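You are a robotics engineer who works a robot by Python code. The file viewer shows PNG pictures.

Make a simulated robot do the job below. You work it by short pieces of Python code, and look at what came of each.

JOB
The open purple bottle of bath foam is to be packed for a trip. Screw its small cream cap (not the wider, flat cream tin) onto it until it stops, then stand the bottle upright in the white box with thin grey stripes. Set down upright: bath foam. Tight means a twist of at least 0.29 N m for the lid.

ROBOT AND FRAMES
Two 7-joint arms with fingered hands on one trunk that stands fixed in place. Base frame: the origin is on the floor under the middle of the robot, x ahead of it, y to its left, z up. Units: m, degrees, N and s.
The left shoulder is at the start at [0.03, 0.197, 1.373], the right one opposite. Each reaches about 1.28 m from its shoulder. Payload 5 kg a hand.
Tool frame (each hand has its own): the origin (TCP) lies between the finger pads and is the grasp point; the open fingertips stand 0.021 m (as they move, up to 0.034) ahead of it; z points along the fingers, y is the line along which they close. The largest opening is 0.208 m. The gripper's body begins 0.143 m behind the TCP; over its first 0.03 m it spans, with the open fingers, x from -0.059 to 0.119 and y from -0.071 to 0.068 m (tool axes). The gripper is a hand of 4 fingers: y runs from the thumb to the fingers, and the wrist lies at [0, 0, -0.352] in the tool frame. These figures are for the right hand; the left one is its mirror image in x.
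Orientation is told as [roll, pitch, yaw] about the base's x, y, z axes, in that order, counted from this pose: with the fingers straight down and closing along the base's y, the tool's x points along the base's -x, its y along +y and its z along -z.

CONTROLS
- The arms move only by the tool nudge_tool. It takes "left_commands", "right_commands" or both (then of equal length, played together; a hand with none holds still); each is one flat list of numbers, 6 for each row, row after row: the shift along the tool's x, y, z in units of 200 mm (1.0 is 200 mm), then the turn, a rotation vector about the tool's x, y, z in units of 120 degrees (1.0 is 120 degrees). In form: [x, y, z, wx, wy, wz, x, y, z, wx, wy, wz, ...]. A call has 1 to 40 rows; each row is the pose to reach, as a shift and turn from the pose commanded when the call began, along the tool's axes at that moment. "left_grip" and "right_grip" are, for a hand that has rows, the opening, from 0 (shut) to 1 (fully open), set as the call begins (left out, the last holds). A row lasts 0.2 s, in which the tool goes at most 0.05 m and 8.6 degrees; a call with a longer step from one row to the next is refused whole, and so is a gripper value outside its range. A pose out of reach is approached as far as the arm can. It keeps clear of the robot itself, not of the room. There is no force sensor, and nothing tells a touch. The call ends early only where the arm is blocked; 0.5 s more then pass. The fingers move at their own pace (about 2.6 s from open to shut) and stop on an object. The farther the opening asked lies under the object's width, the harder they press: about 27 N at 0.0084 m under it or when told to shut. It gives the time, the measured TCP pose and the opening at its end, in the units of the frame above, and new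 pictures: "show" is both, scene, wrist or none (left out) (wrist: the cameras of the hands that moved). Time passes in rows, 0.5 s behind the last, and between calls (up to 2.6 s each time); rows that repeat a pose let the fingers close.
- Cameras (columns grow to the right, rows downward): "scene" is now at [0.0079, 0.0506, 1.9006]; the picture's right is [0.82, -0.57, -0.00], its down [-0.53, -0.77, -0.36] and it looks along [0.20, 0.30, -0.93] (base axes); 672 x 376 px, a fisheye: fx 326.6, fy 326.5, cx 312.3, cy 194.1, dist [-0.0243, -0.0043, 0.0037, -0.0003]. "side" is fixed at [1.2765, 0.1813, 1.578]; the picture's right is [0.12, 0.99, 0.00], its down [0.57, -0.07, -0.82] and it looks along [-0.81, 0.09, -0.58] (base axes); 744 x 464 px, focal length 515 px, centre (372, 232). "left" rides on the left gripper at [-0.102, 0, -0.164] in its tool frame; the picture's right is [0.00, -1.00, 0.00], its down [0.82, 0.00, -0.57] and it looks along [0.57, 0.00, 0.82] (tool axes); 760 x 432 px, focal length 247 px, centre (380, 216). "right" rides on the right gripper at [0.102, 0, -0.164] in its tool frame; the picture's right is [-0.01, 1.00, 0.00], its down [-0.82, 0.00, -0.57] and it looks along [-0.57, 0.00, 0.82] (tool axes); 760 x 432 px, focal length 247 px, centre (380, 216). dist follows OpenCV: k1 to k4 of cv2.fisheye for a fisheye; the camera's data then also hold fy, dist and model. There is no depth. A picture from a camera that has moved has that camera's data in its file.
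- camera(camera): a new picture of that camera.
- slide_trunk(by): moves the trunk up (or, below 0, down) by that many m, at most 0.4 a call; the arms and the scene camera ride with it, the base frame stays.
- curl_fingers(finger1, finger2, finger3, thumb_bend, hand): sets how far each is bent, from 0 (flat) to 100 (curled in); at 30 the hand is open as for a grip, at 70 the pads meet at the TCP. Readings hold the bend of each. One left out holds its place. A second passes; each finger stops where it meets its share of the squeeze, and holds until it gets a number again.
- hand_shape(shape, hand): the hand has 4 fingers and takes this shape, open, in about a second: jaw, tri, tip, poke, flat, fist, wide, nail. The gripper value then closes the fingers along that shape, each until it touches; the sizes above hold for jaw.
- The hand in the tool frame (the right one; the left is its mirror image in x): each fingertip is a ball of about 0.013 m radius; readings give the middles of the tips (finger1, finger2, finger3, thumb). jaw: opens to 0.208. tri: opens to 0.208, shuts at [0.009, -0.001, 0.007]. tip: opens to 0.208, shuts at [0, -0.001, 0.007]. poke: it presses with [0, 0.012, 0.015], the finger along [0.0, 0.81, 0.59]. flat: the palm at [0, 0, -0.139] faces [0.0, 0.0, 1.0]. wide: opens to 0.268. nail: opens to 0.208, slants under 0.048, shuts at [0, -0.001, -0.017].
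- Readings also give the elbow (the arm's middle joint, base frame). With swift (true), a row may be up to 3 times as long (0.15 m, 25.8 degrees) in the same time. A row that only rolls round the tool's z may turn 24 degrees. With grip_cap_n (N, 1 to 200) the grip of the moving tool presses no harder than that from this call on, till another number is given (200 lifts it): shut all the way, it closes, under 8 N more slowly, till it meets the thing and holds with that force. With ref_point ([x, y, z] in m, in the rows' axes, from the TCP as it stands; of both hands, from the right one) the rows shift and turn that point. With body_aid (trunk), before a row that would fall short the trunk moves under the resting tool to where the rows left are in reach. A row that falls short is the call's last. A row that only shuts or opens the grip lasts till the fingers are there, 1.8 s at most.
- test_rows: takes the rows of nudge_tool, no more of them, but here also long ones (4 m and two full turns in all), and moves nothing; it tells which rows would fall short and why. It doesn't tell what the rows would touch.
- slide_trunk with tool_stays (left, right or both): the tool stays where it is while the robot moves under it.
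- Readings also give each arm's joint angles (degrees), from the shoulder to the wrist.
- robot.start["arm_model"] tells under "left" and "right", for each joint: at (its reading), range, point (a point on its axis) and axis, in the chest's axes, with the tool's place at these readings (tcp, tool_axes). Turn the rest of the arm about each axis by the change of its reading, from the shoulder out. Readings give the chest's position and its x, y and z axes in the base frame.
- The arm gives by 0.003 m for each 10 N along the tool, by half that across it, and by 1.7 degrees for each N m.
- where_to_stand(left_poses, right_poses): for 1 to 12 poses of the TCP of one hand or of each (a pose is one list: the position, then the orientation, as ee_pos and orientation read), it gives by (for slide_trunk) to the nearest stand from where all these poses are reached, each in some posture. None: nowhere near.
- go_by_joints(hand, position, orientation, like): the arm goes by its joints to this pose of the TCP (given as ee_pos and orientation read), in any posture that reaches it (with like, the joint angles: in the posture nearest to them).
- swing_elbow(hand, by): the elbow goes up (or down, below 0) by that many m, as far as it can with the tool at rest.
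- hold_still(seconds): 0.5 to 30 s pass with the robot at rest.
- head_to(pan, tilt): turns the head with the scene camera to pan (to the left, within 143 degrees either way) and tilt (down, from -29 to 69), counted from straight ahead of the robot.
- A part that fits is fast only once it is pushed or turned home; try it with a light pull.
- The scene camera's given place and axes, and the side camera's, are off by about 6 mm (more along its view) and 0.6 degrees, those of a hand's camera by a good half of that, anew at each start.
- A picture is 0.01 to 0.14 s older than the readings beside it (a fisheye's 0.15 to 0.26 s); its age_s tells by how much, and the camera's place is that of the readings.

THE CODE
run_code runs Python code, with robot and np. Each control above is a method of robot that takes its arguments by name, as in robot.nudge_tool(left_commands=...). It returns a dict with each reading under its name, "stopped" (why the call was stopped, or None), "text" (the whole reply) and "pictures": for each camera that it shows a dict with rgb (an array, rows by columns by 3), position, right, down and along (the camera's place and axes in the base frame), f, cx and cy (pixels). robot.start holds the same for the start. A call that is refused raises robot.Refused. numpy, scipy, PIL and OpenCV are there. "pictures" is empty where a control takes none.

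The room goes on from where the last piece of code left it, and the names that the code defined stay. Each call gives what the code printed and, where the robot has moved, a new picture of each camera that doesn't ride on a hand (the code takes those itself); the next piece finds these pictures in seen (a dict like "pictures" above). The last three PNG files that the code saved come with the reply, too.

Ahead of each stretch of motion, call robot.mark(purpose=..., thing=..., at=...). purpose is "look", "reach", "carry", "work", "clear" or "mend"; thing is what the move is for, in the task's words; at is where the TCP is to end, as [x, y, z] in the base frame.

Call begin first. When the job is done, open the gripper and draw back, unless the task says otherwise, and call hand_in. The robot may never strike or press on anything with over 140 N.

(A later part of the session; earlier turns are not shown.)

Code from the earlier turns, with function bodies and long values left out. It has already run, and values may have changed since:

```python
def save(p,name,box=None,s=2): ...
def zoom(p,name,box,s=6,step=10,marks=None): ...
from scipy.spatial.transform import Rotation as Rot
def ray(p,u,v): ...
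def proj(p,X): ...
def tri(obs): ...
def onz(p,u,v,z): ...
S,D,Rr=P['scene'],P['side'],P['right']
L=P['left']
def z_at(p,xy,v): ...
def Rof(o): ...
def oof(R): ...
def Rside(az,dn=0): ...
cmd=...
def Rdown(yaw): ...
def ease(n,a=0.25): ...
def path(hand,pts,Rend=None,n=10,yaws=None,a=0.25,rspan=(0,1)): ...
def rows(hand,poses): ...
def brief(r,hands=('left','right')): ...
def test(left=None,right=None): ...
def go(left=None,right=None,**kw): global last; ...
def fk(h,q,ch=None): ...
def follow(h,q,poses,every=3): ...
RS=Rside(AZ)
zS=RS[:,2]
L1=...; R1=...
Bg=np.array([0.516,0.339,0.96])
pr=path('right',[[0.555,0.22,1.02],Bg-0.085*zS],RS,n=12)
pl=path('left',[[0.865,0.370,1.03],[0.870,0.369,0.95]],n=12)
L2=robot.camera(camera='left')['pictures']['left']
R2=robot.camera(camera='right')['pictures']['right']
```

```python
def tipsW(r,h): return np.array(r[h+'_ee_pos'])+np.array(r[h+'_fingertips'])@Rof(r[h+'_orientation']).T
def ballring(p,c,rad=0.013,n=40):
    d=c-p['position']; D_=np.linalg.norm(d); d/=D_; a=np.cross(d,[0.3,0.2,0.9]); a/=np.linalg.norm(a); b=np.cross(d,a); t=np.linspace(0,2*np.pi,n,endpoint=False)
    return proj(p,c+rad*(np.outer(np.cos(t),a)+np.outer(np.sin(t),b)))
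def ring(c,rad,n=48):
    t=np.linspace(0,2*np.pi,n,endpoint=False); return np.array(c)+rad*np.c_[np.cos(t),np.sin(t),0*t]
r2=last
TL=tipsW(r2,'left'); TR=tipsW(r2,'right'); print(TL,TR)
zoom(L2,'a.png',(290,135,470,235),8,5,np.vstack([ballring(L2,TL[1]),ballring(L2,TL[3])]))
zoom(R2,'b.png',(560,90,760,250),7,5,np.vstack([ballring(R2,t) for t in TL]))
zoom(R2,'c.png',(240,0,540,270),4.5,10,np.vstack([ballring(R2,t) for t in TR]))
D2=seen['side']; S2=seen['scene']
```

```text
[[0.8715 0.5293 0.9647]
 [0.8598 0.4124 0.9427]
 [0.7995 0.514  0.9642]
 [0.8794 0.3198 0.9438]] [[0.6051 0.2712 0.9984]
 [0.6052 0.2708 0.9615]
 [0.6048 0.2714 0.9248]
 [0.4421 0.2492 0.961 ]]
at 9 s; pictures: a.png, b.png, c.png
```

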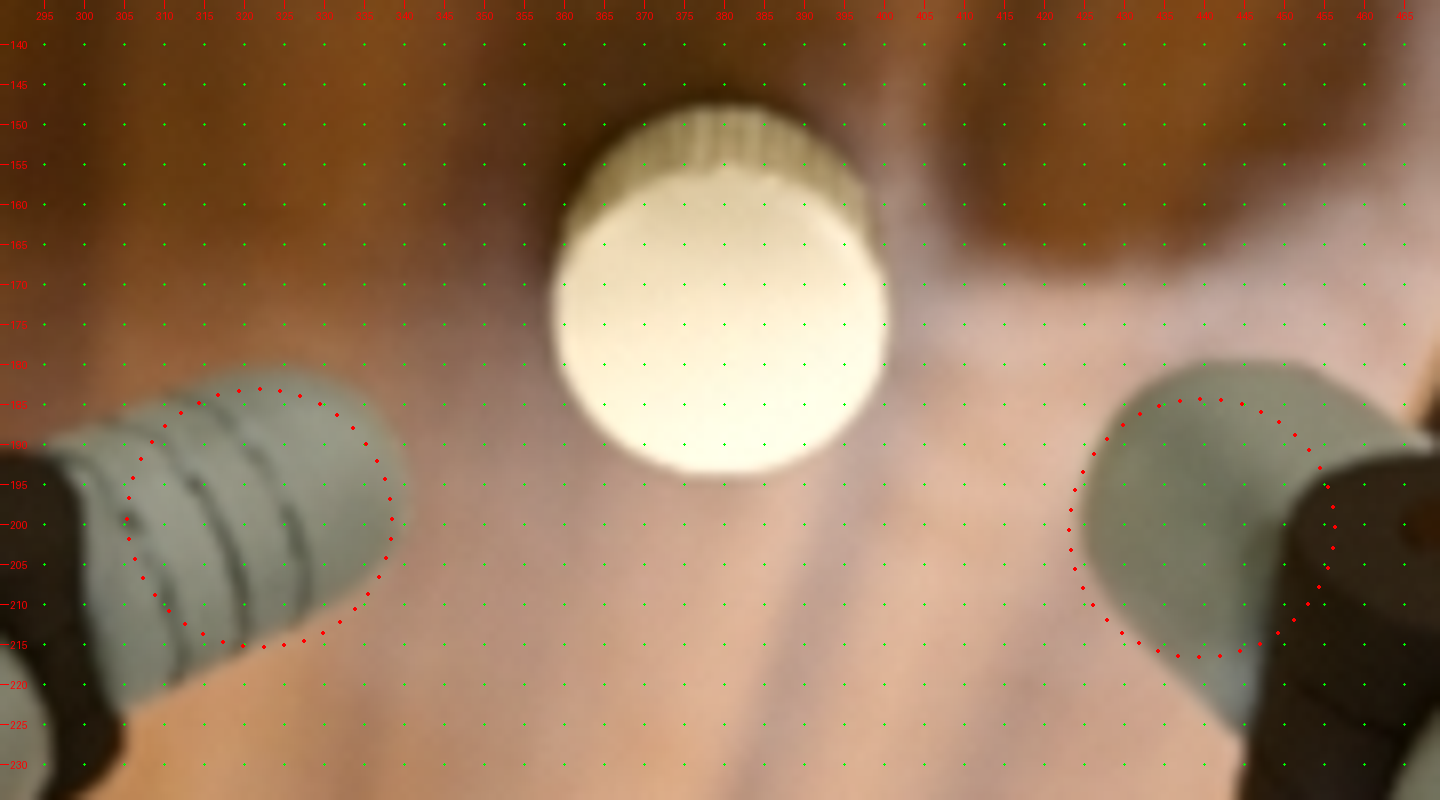

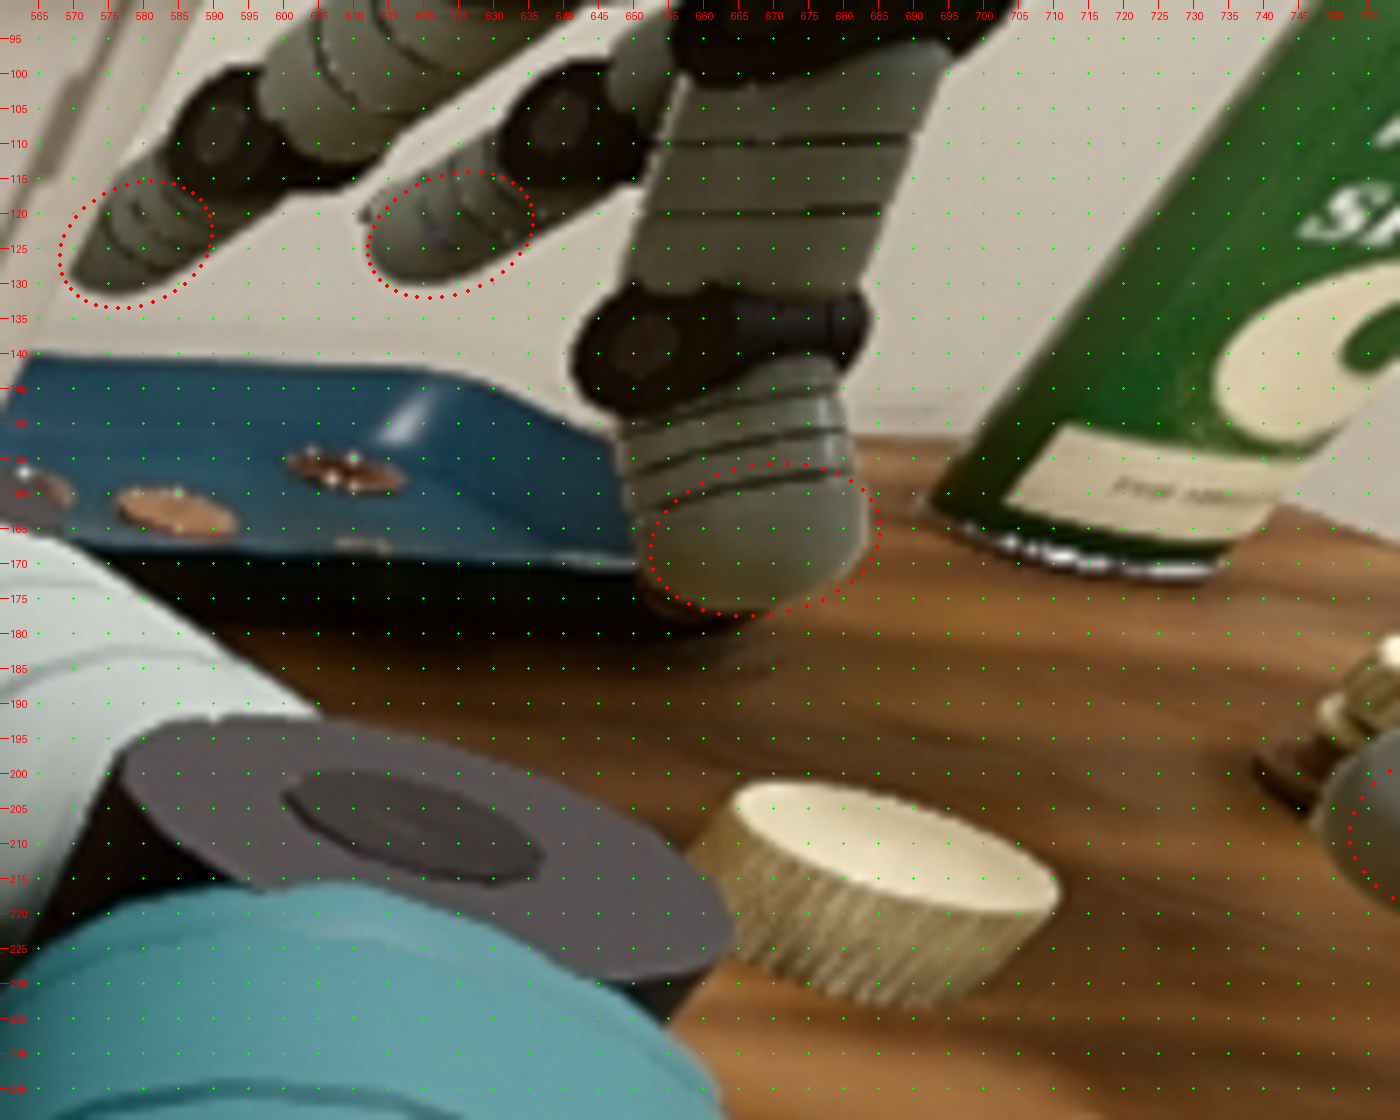

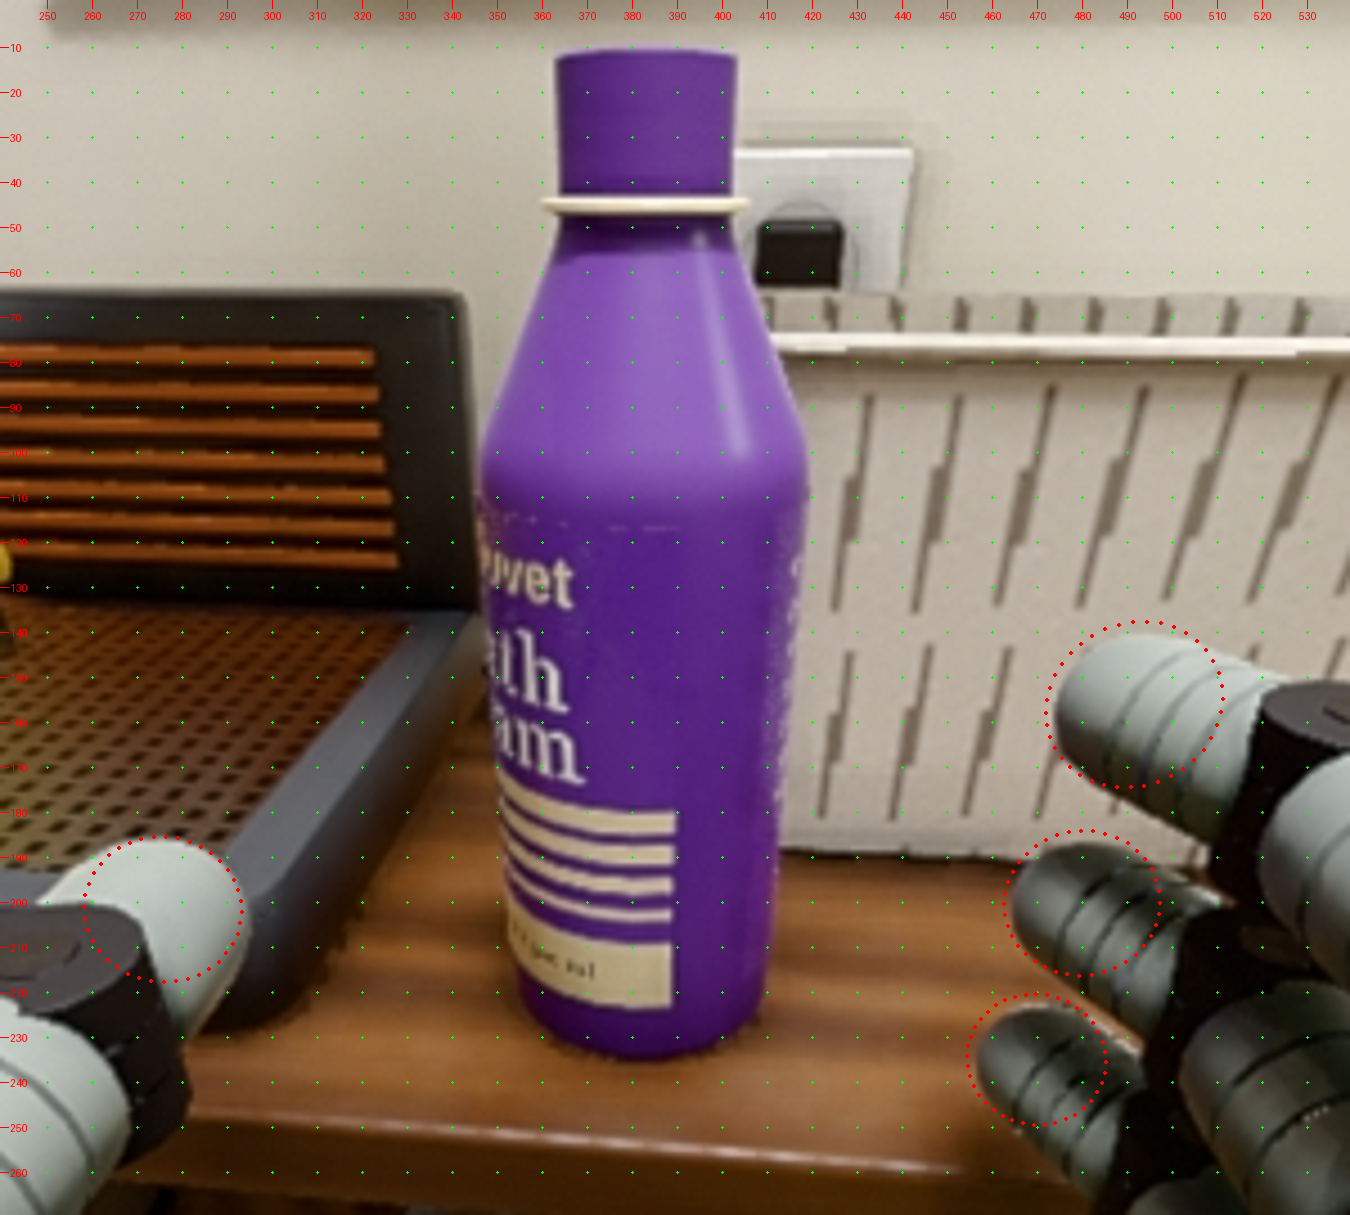

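```python
from scipy.optimize import least_squares
PICS={'S':('scene',S),'D':('side',D),'L0':('left',L),'R0':('right',Rr),'L1':('left',L1),'R1':('right',R1),'L2':('left',L2),'R2':('right',R2)}
OBS=[('cap','L1',386.2,112,.4),('cap','L2',379.4,174.8,.4),('cap','R2',687.0,210.3,.6),('cap','D',471.3,441.2,.4),('cap','S',441.3,108.2,.6),('cap','R0',508,196,1.5),
('mouth','S',394.2,129,.6),('mouth','D',412.5,206,.4),('mouth','R0',641,9,1.5),('mouth','R1',406.3,60.3,.4),('mouth','L1',356,375.2,.5),('mouth','R2',383.2,12.2,.4),
('coin','L1',232,35.2,.6),('coin','L2',135.7,65.7,.6),('coin','R2',608.5,157,.6),('coin','S',413.7,74,.7),('coin','D',617,458.5,1.5),
('coin2','L1',283.8,72,.6),('coin2','L2',223.7,118.7,.6),('coin2','R2',584.7,163,.6),('coin2','S',419.5,85.7,1),('coin2','D',568,447,1),
('b1','S',380,119.5,1),('b1','D',450,229,1.5),('b1','R0',654,25,2),('b1','R1',427.5,76,1.5),('b1','L1',319.5,335,1.5),
('b2','S',354.5,94,1),('b2','D',519,224.5,1.5),('b2','R0',752,21,2),('b2','R1',467,43,1.5),
('b3','S',396,71.5,1),('b3','D',566,300,1.5),('b3','R0',657,167,2),('b3','R1',555,126,1.5),
('b4','S',420.5,95,1),('b4','D',483,307,1.5),('b4','L1',329,243,1.5),('b4','R2',595,76,2)]
FIX=[(TL[1],'L2',324.2,196.8,1),(TL[3],'L2',441,197,1.2),(TL[1],'R2',667,166,1.2),(TL[2],'R2',578.5,123.5,1.2),(TL[0],'R2',623,122,1.2),
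(TR[0],'R2',492,156.5,1.2),(TR[1],'R2',480.3,201,1.2),(TR[2],'R2',470.3,235.5,1.2),(TR[3],'R2',277,202,1.5)]
CN=['scene','side','left','right']
def corr(p,e):
    Rm=np.c_[p['right'],p['down'],p['along']]; q=dict(p); q['position']=p['position']+Rm@e[:3]; Rn=Rm@Rot.from_rotvec(e[3:]).as_matrix()
    q['right'],q['down'],q['along']=Rn.T; return q
def BA():
    global E,PT,CP
    names=sorted({o[0] for o in OBS}); pk=list(PICS)
    x0=np.r_[np.zeros(24+6*len(pk)),np.concatenate([tri([(PICS[o[1]][1],o[2],o[3]) for o in OBS if o[0]==n])[0] for n in names])]
    sg=np.r_[np.tile([.004,.004,.006,.007,.007,.007],2),np.tile([.0022,.0022,.003,.004,.004,.004],2),np.tile([.0005]*3+[.0015]*3,len(pk))]
    def un(x):
        E={c:x[6*i:6*i+6] for i,c in enumerate(CN)}
        CP={k:corr(PICS[k][1],E[PICS[k][0]]+x[24+6*i:30+6*i]) for i,k in enumerate(pk)}
        return E,CP,dict(zip(names,x[len(sg):].reshape(-1,3)))
    def res(x):
        E,CP,PT=un(x)
        return np.concatenate([(proj(CP[k],PT[n])[0]-[u+.5,v+.5])/s for n,k,u,v,s in OBS]+[(proj(CP[k],X)[0]-[u+.5,v+.5])/s for X,k,u,v,s in FIX]+[x[:len(sg)]/sg])
    o=least_squares(res,x0,loss='soft_l1',f_scale=2,x_scale=0.001); E,CP,PT=un(o.x)
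    sd=np.sqrt(np.diag(np.linalg.inv(o.jac.T@o.jac)))[len(sg):].reshape(-1,3)
    for n,s_ in zip(names,sd): print(n,PT[n],s_)
    for c in CN: print(c,E[c][:3],np.degrees(E[c][3:]))
    rr=res(o.x)[:2*(len(OBS)+len(FIX))].reshape(-1,2); print('rms',rr.std(),[(i,x.round(1)) for i,x in enumerate(rr) if abs(x).max()>2])
BA()
def projc(p,X): return proj(p,X)-0.5
c=PT['cap']; m=PT['mouth']
zoom(R2,'a.png',(640,185,725,245),14,5,np.vstack([projc(CP['R2'],ring(c,0.019)),projc(CP['R2'],ring(c-[0,0,0.019],0.019))]))
zoom(R2,'b.png',(320,0,450,250),5,10,np.vstack([projc(CP['R2'],ring(m,0.016)),projc(CP['R2'],ring([m[0],m[1],c[2]-0.019],0.031)),projc(CP['R2'],ring([m[0],m[1],0.96],0.034))]))
```

```text
b1 [0.5319 0.4076 1.0386] [0.0016 0.0018 0.0019]
b2 [0.529  0.5389 1.0365] [0.0017 0.0027 0.0024]
b3 [0.7347 0.5417 1.0366] [0.0018 0.0023 0.0021]
b4 [0.7347 0.4117 1.0362] [0.0015 0.0014 0.0014]
cap [0.8707 0.3697 0.9061] [0.0007 0.0006 0.0008]
coin [0.9127 0.5724 0.8921] [0.0009 0.0013 0.0012]
coin2 [0.8832 0.5157 0.8834] [0.0016 0.0021 0.0037]
mouth [0.5183 0.3387 1.0861] [0.0006 0.0011 0.0008]
scene [ 0.0017 -0.001  -0.0021] [0.1416 0.2346 0.0785]
side [-0.001  -0.0002 -0.0066] [-0.0929 -0.1769 -0.0372]
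left [-0.0018  0.0025  0.0013] [ 0.2485 -0.0353 -0.3164]
right [-0.0017 -0.0018 -0.0005] [-0.0734  0.1607  0.2826]
rms 4.402877573648475 [(17, array([-2.4,  2. ])), (19, array([39.1, 18.2]))]
at 9 s; pictures: a.png, b.png
```

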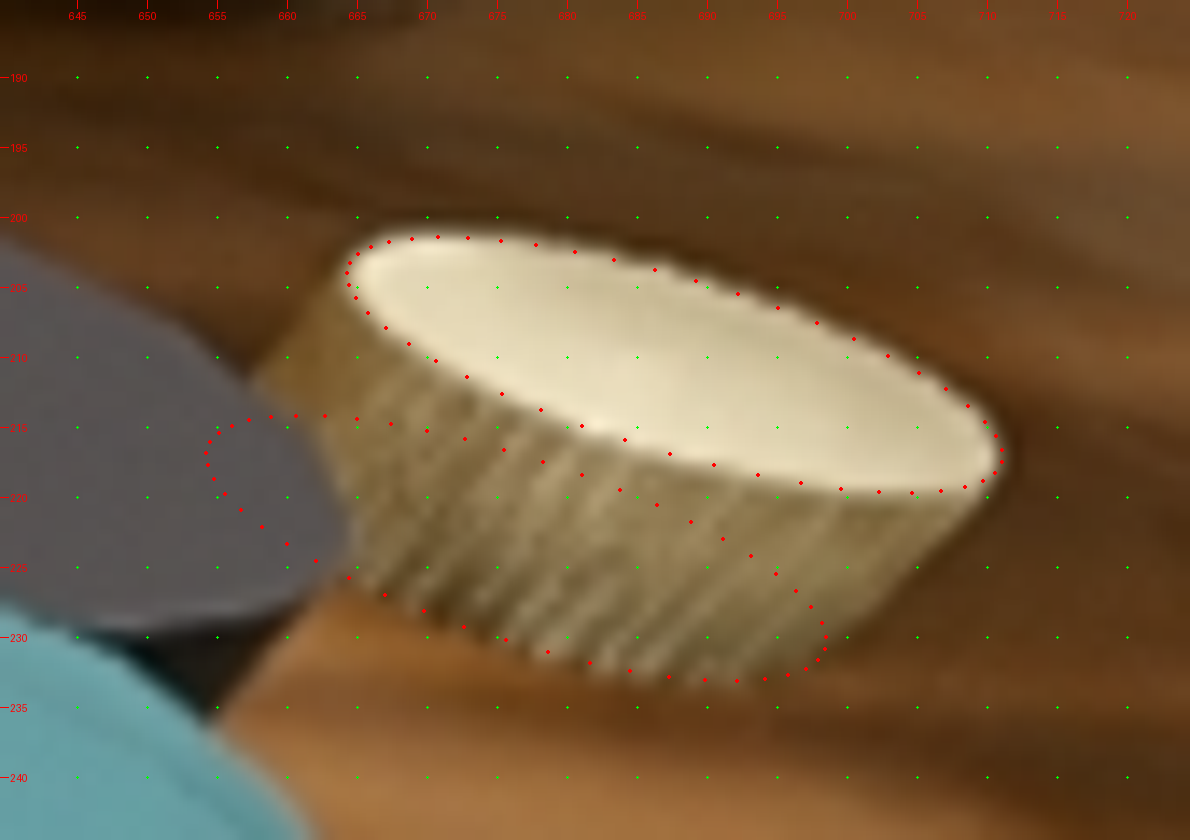

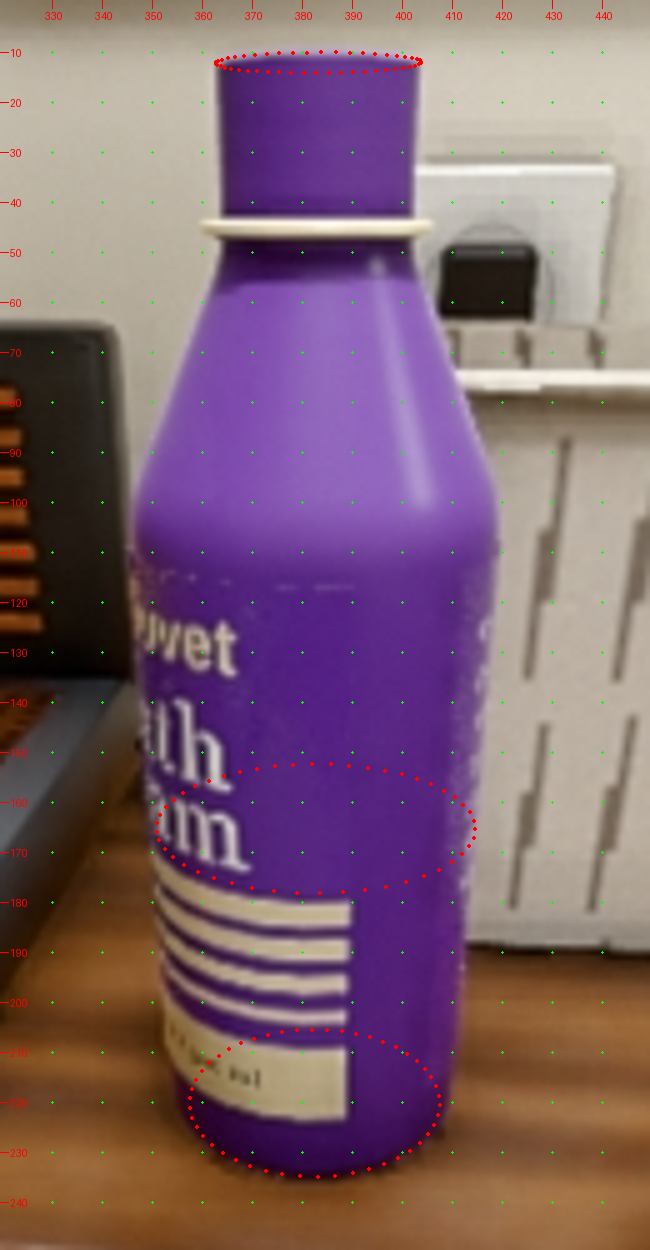

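```python
cmd['left']=(cmd['left'][0]+[-0.0002,-0.002,0.0004],cmd['left'][1])
cmd['right']=(cmd['right'][0]+[-0.001,-0.0012,0.001],cmd['right'][1])
RL=cmd['left'][1]
gl=np.r_[PT['cap'][:2],0.9085]+0.001*RL[:,1]
gr=np.r_[PT['mouth'][:2],0.961]+0.001*RS[:,1]-0.005*zS
print(gl,gr)
pl=path('left',[gl],n=7); pr=path('right',[gr],n=7)
robot.mark(purpose='reach',thing='small cream cap (left hand) and bath foam bottle (right hand)',at=list(map(float,gl)))
r=go(pl,pr)
L3=robot.camera(camera='left')['pictures']['left']; R3=robot.camera(camera='right')['pictures']['right']
zoom(L3,'a.png',(260,130,500,270),5,10);save(R3,'b.png')
```

```text
[0.8705 0.3707 0.9085] [0.5199 0.3338 0.961 ]
left rows 7 max step [0.008 0.   ]
right rows 7 max step [0.015 0.   ]
t 11.1 stopped None
left [0.8698, 0.3705, 0.9112] [-0.1, 0.0, 12.2] open 0.0667 bend [4.0, 57.0, 0.0, 57.0] 
  J [16.1, 66.5, 6.4, 54.4, -30.3, 57.8, 104.4] elbow [0.4684, 0.3617, 1.4722] 
  tips [[-0.0368, 0.1548, -0.0122], [-0.0001, 0.0463, 0.0078], [0.0368, 0.1648, -0.0199], [0.0003, -0.0483, 0.0067]]
right [0.5189, 0.3353, 0.9633] [68.6, 89.8, -14.3] open 0.1361 bend [44.0, 44.0, 44.0, 44.0] 
  J [16.4, 88.7, 21.6, 94.5, 63.5, 49.2, -80.6] elbow [0.4926, -0.3009, 1.3044] 
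  tips [[0.037, 0.0811, 0.008], [0.0001, 0.081, 0.0076], [-0.0366, 0.0805, 0.0084], [0.0004, -0.0835, 0.0064]]
chest [0.0062, 0.0009, 1.3694]
at 11 s; pictures: scene, side, a.png, b.png
```

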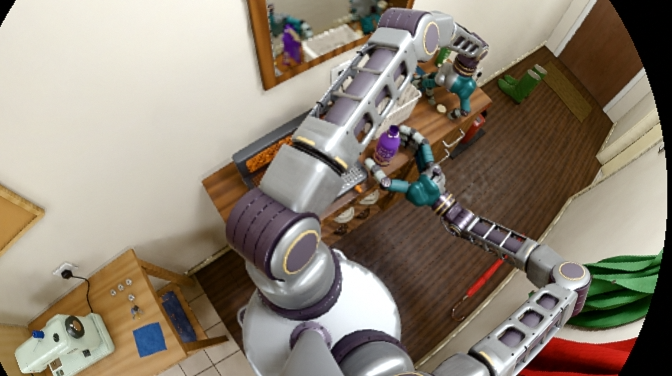

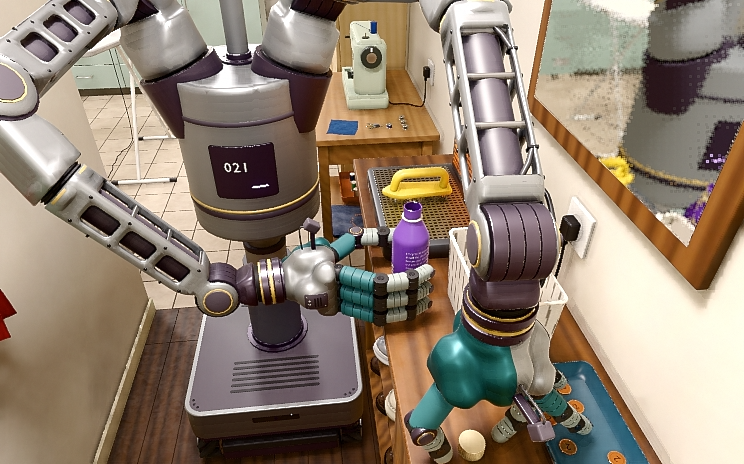

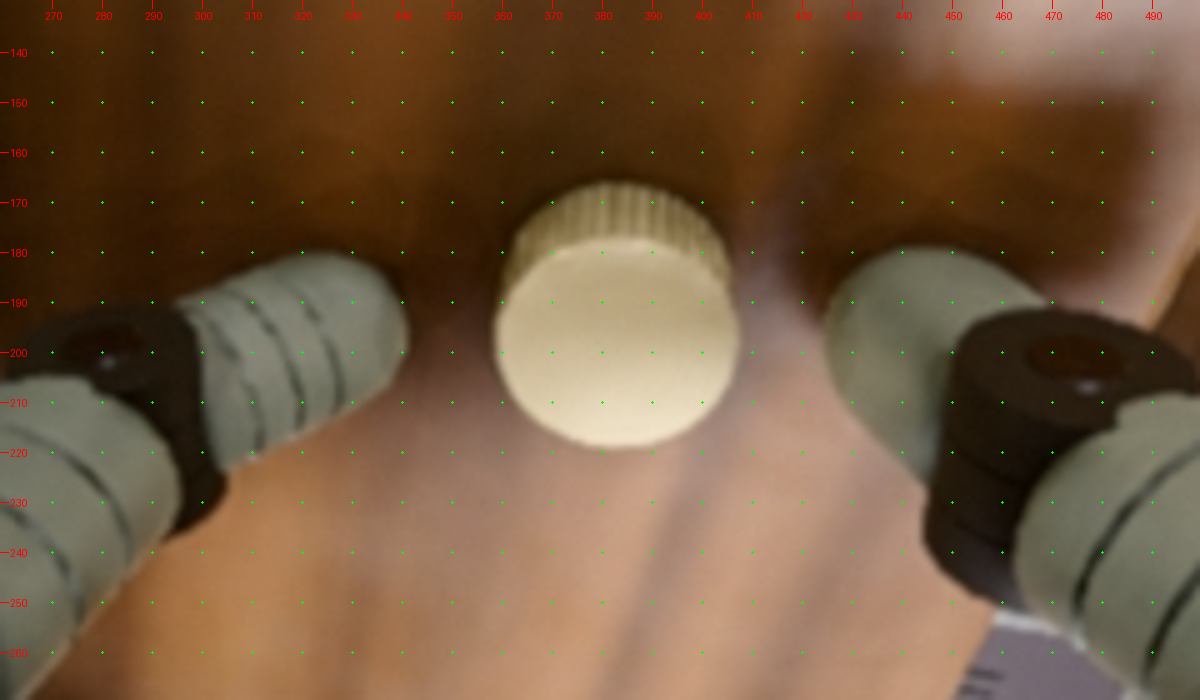

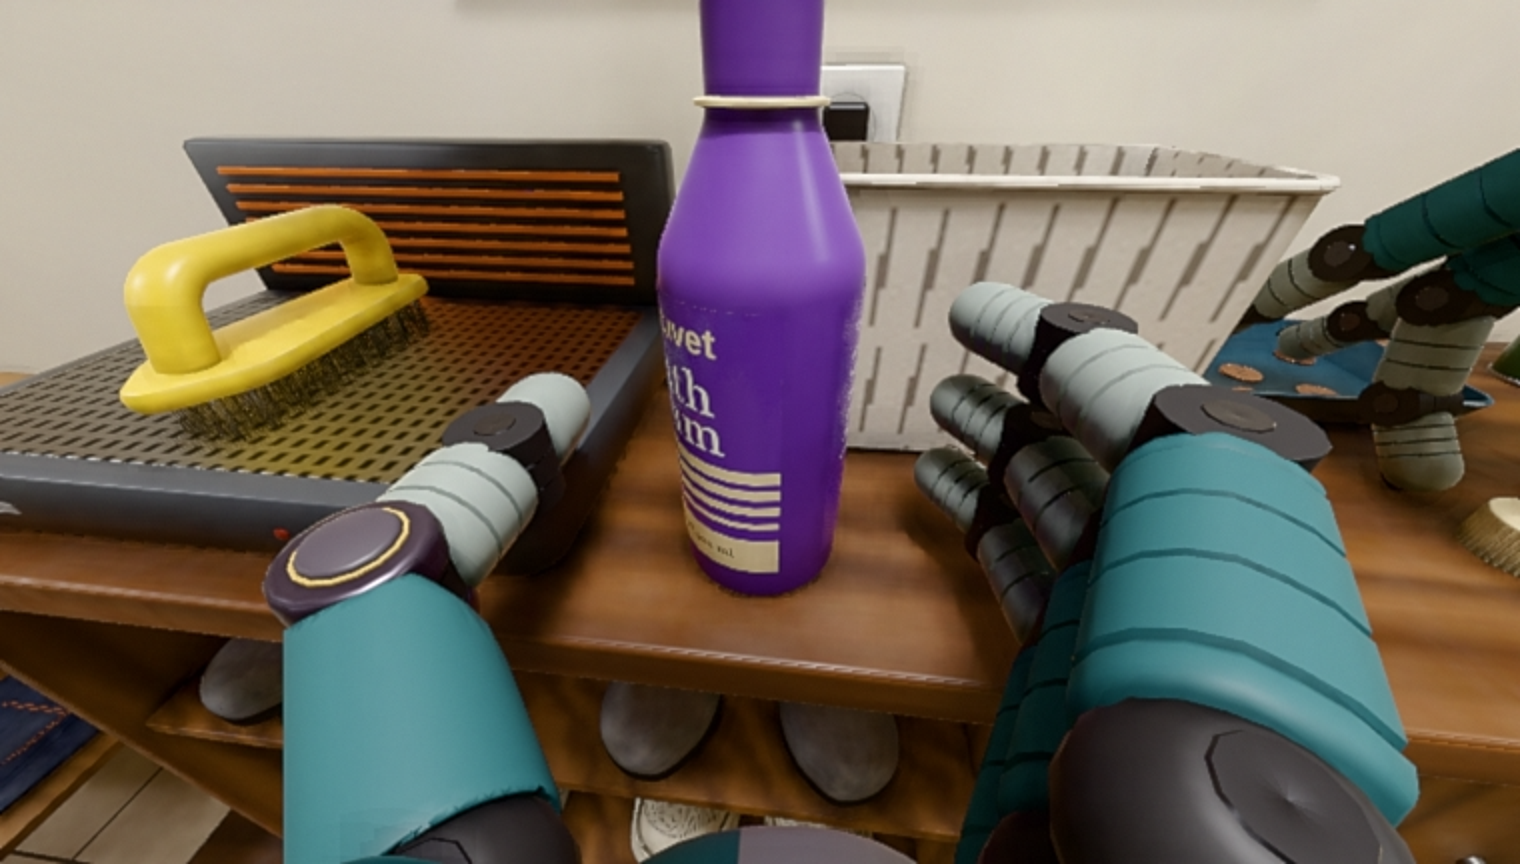

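```python
r3=last; TL3=tipsW(r3,'left'); print(TL3)
L3c=corr(L3,E['left']); R3c=corr(R3,E['right'])
print('pred cap',projc(L3c,PT['cap']), np.ptp(projc(L3c,ring(PT['cap'],0.019))[:,0]), 'L2 width',np.ptp(projc(CP['L2'],ring(PT['cap'],0.019))[:,0]))
for dz in(-.002,.002): print(dz,projc(L3c,PT['cap']+[0,0,dz]))
zoom(R3,'a.png',(590,110,760,300),6,10,np.vstack([ballring(R3c,t)-.5 for t in TL3]+[projc(R3c,ring(PT['cap'],0.019))]))
D3=seen['side']
zoom(D3,'b.png',(400,350,660,464),5,10,np.vstack([ballring(corr(D3,E['side']),t)-.5 for t in TL3]))
save(L3,'c.png')
print('tray corners',tri([(CP['L1'],304,174),(CP['D'],517,368)]),tri([(CP['L1'],310,20),(CP['L2'],251,45),(CP['S'],435,83)]))
```

```text
[[0.8731 0.5296 0.9231]
 [0.8601 0.4158 0.9033]
 [0.799  0.5238 0.9308]
 [0.8797 0.3232 0.9046]]
pred cap [[384.7316 198.253 ]] 48.08738527709414 L2 width 41.267896780739875
-0.002 [[384.6988 196.9731]]
0.002 [[384.7651 199.5547]]
tray corners (array([0.7624, 0.4722, 0.9231]), array([0., 0.])) (array([0.9475, 0.4794, 0.9074]), array([0.0013, 0.0014, 0.0027]))
at 11 s; pictures: a.png, b.png, c.png
```

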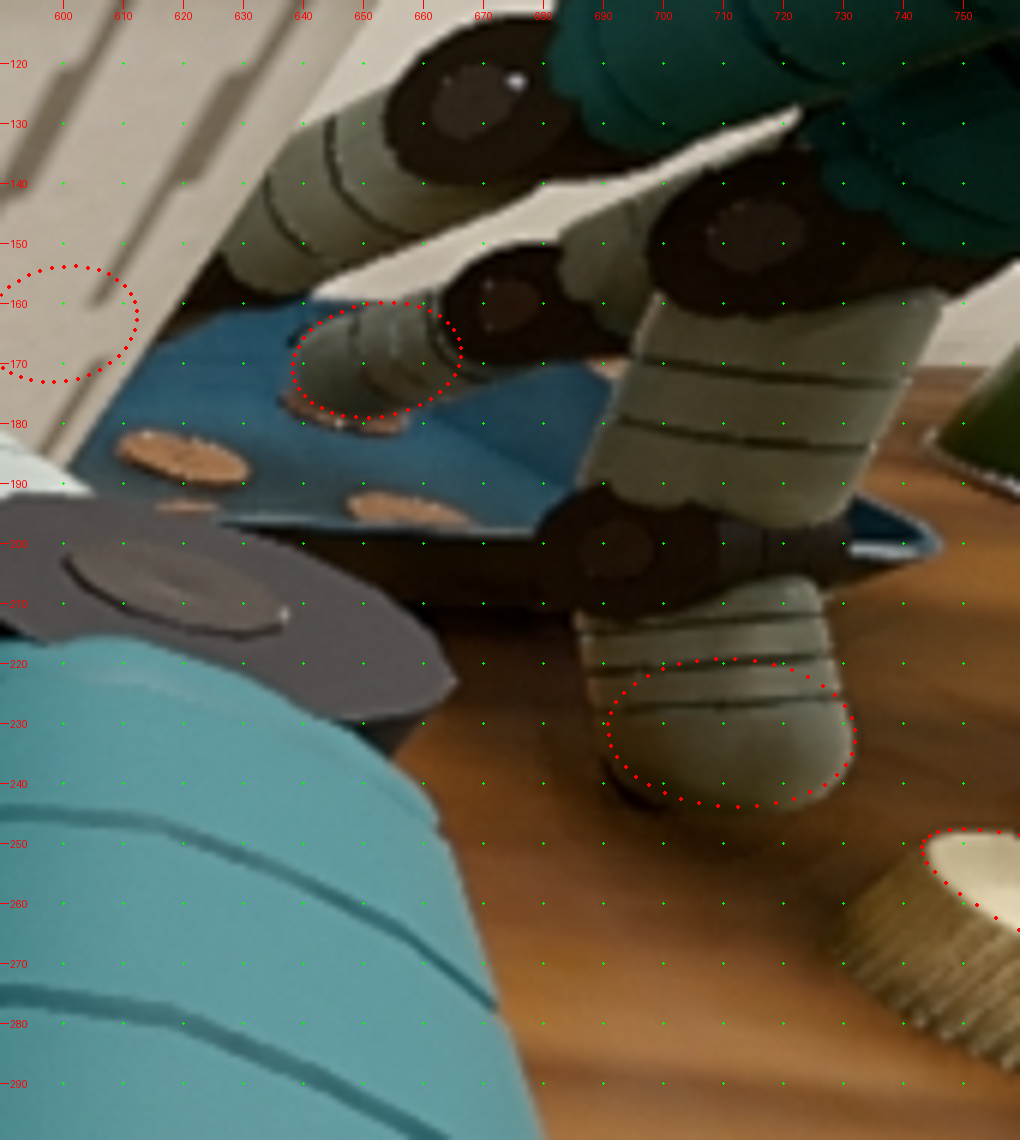

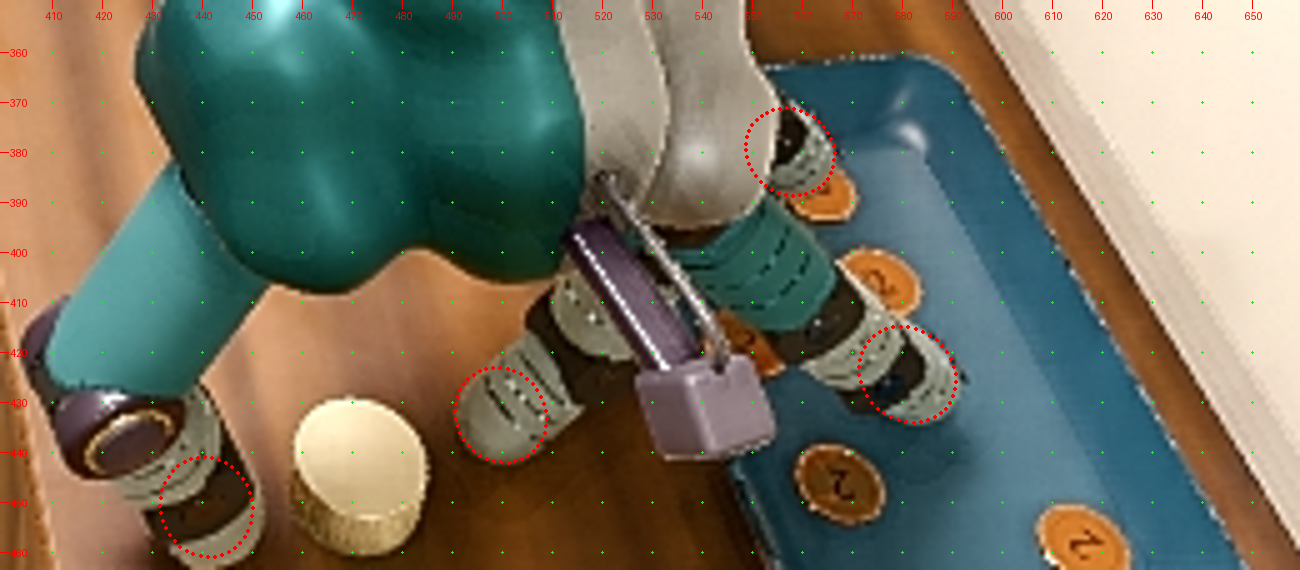

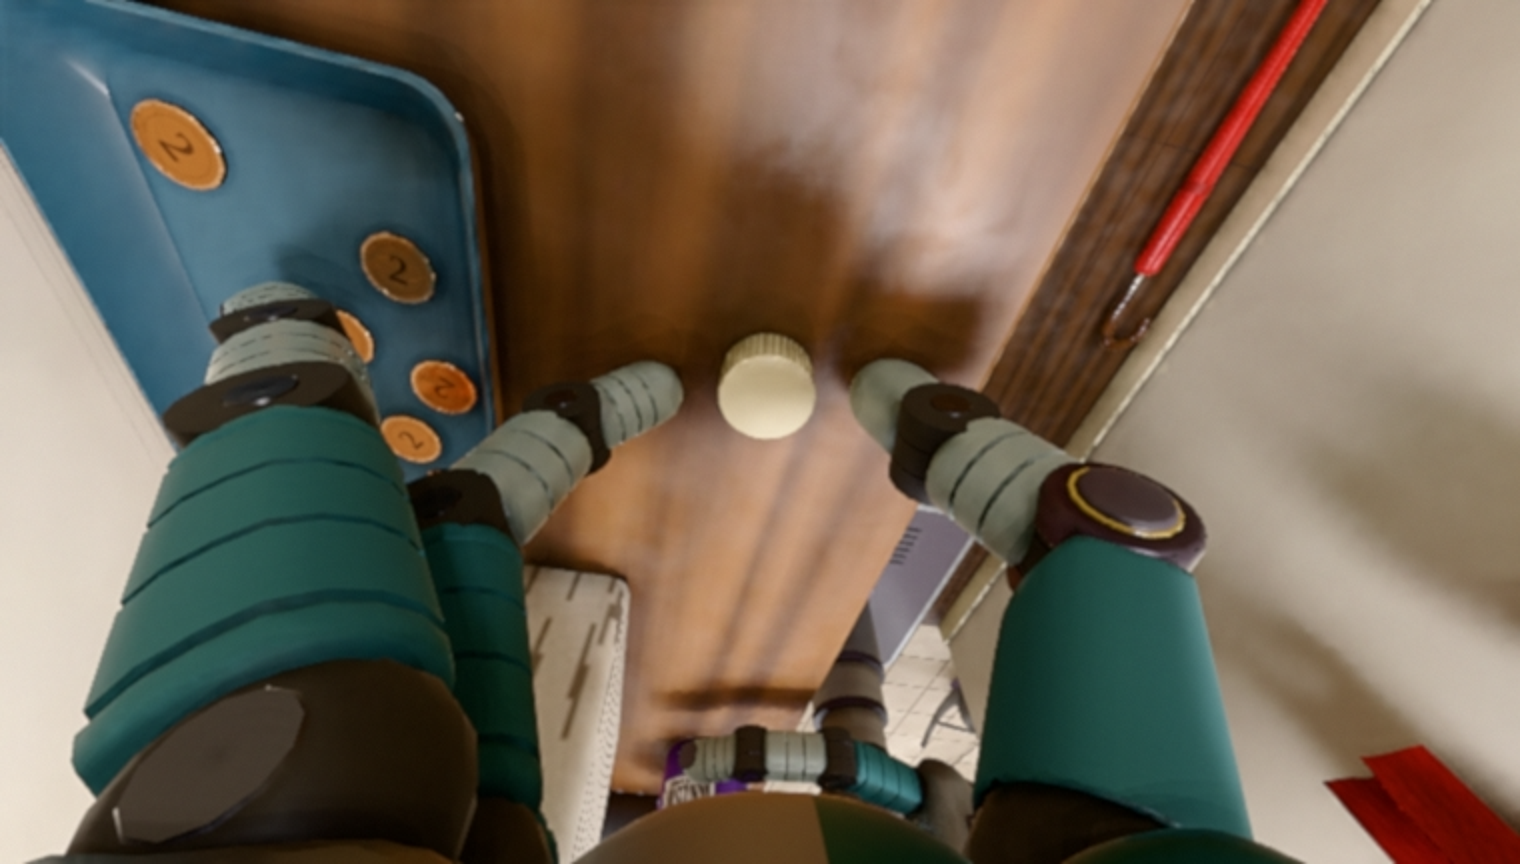

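```python
gl2=gl+[0.0003,0,-0.0022]
pl=[(gl2,RL)]*6; pr=[(gr+[0.0005,-0.0005,0],RS)]*6
r=go(pl,pr,left_grip=0,right_grip=0)
L4=robot.camera(camera='left')['pictures']['left']; R4=robot.camera(camera='right')['pictures']['right']; r4=last
zoom(L4,'a.png',(260,130,500,270),5,10);save(R4,'b.png')
```

```text
left rows 6 max step [0.002 0.   ]
right rows 6 max step [0.001 0.   ]
t 12.8 stopped None
left [0.8725, 0.3681, 0.9116] [-0.4, -0.1, 12.1] open 0.0377 bend [2.0, 62.0, 0.0, 63.0] 
  J [16.2, 66.6, 6.5, 54.2, -30.1, 57.7, 104.1] elbow [0.471, 0.3625, 1.4703] 
  tips [[-0.037, 0.1593, -0.0141], [-0.0009, 0.0319, 0.0086], [0.0368, 0.1648, -0.0199], [-0.0004, -0.0333, 0.006]]
right [0.5187, 0.334, 0.9635] [66.4, 89.8, -16.6] open 0.0986 bend [52.0, 52.0, 52.0, 50.0] 
  J [16.4, 88.7, 21.5, 94.4, 63.5, 49.2, -80.6] elbow [0.4926, -0.3009, 1.3044] 
  tips [[0.0366, 0.0585, 0.0072], [-0.0003, 0.0596, 0.0081], [-0.0366, 0.0587, 0.0081], [0.0005, -0.0679, 0.0062]]
chest [0.0061, 0.0005, 1.3694]
at 13 s; pictures: scene, side, a.png, b.png
```

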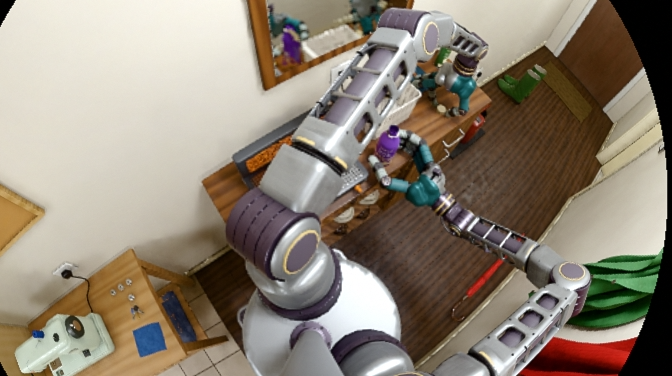

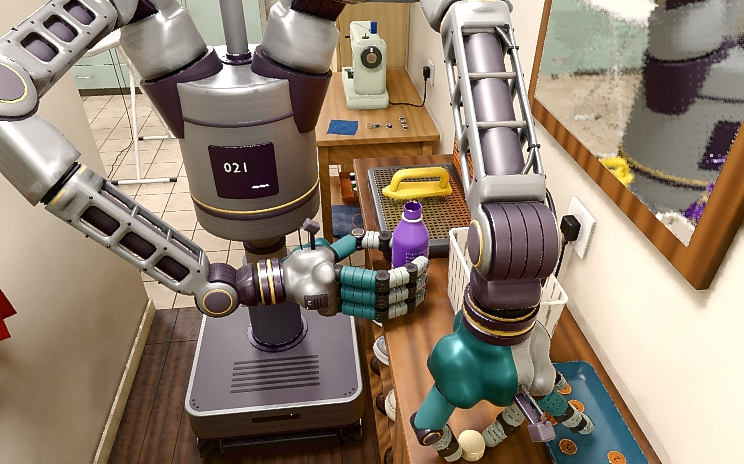

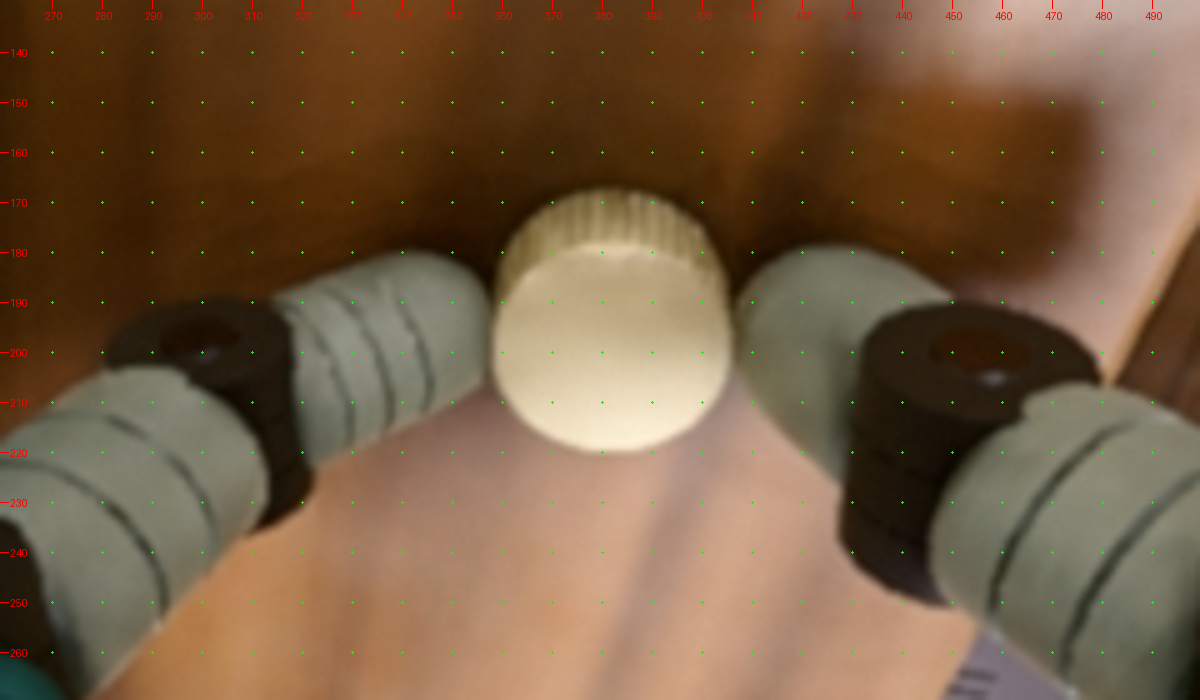

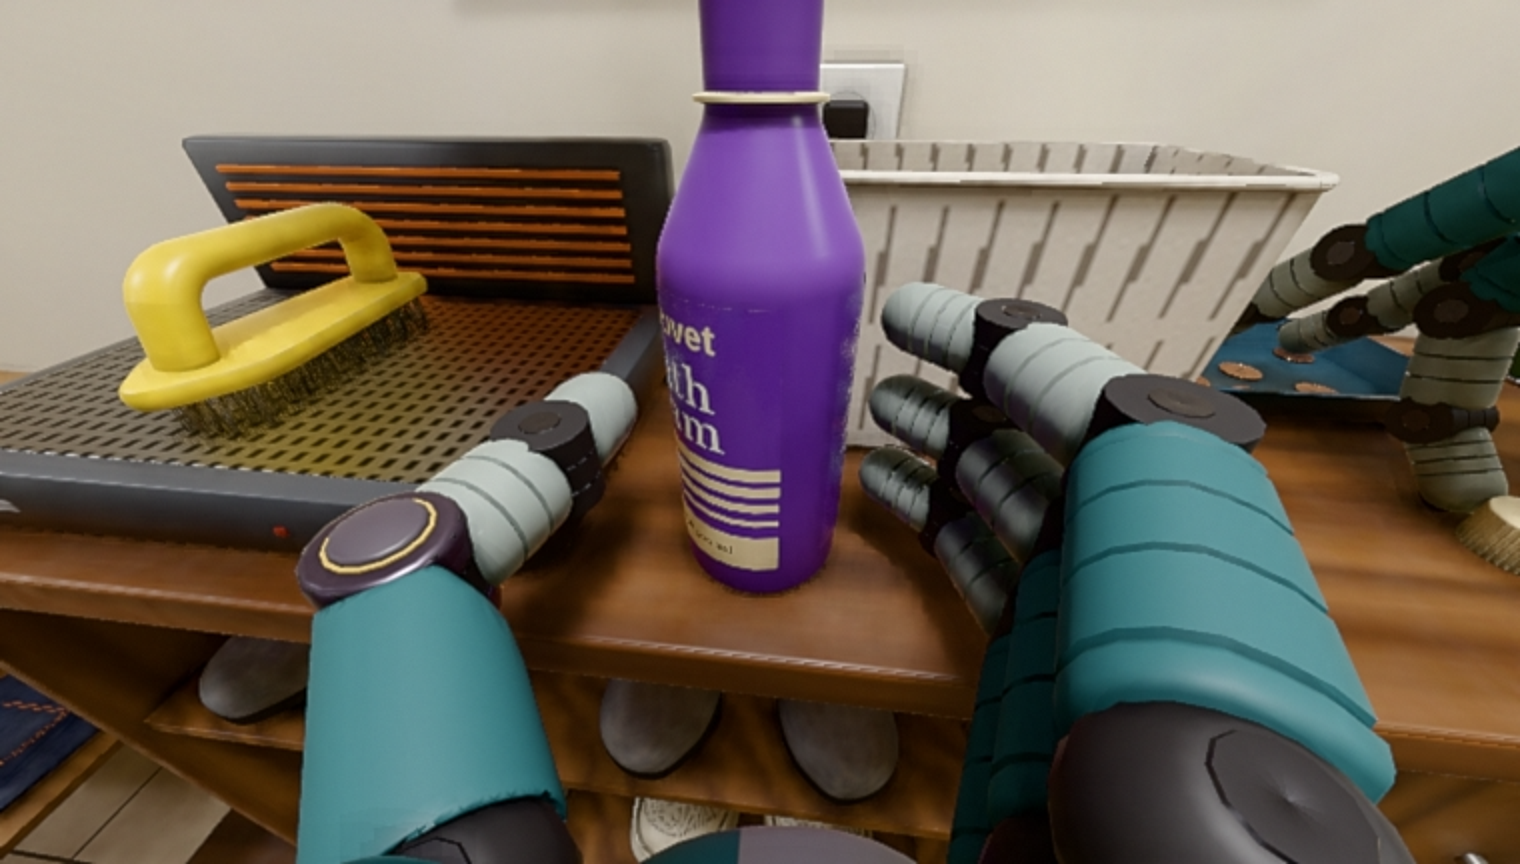

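```python
r=robot.camera(camera='right'); print(r['text']); R5=r['pictures']['right']
L5=robot.camera(camera='left')['pictures']['left']
zoom(L5,'a.png',(260,130,500,270),5,10);save(R5,'b.png')
```

```text
taken
at 14 s; pictures: a.png, b.png
```

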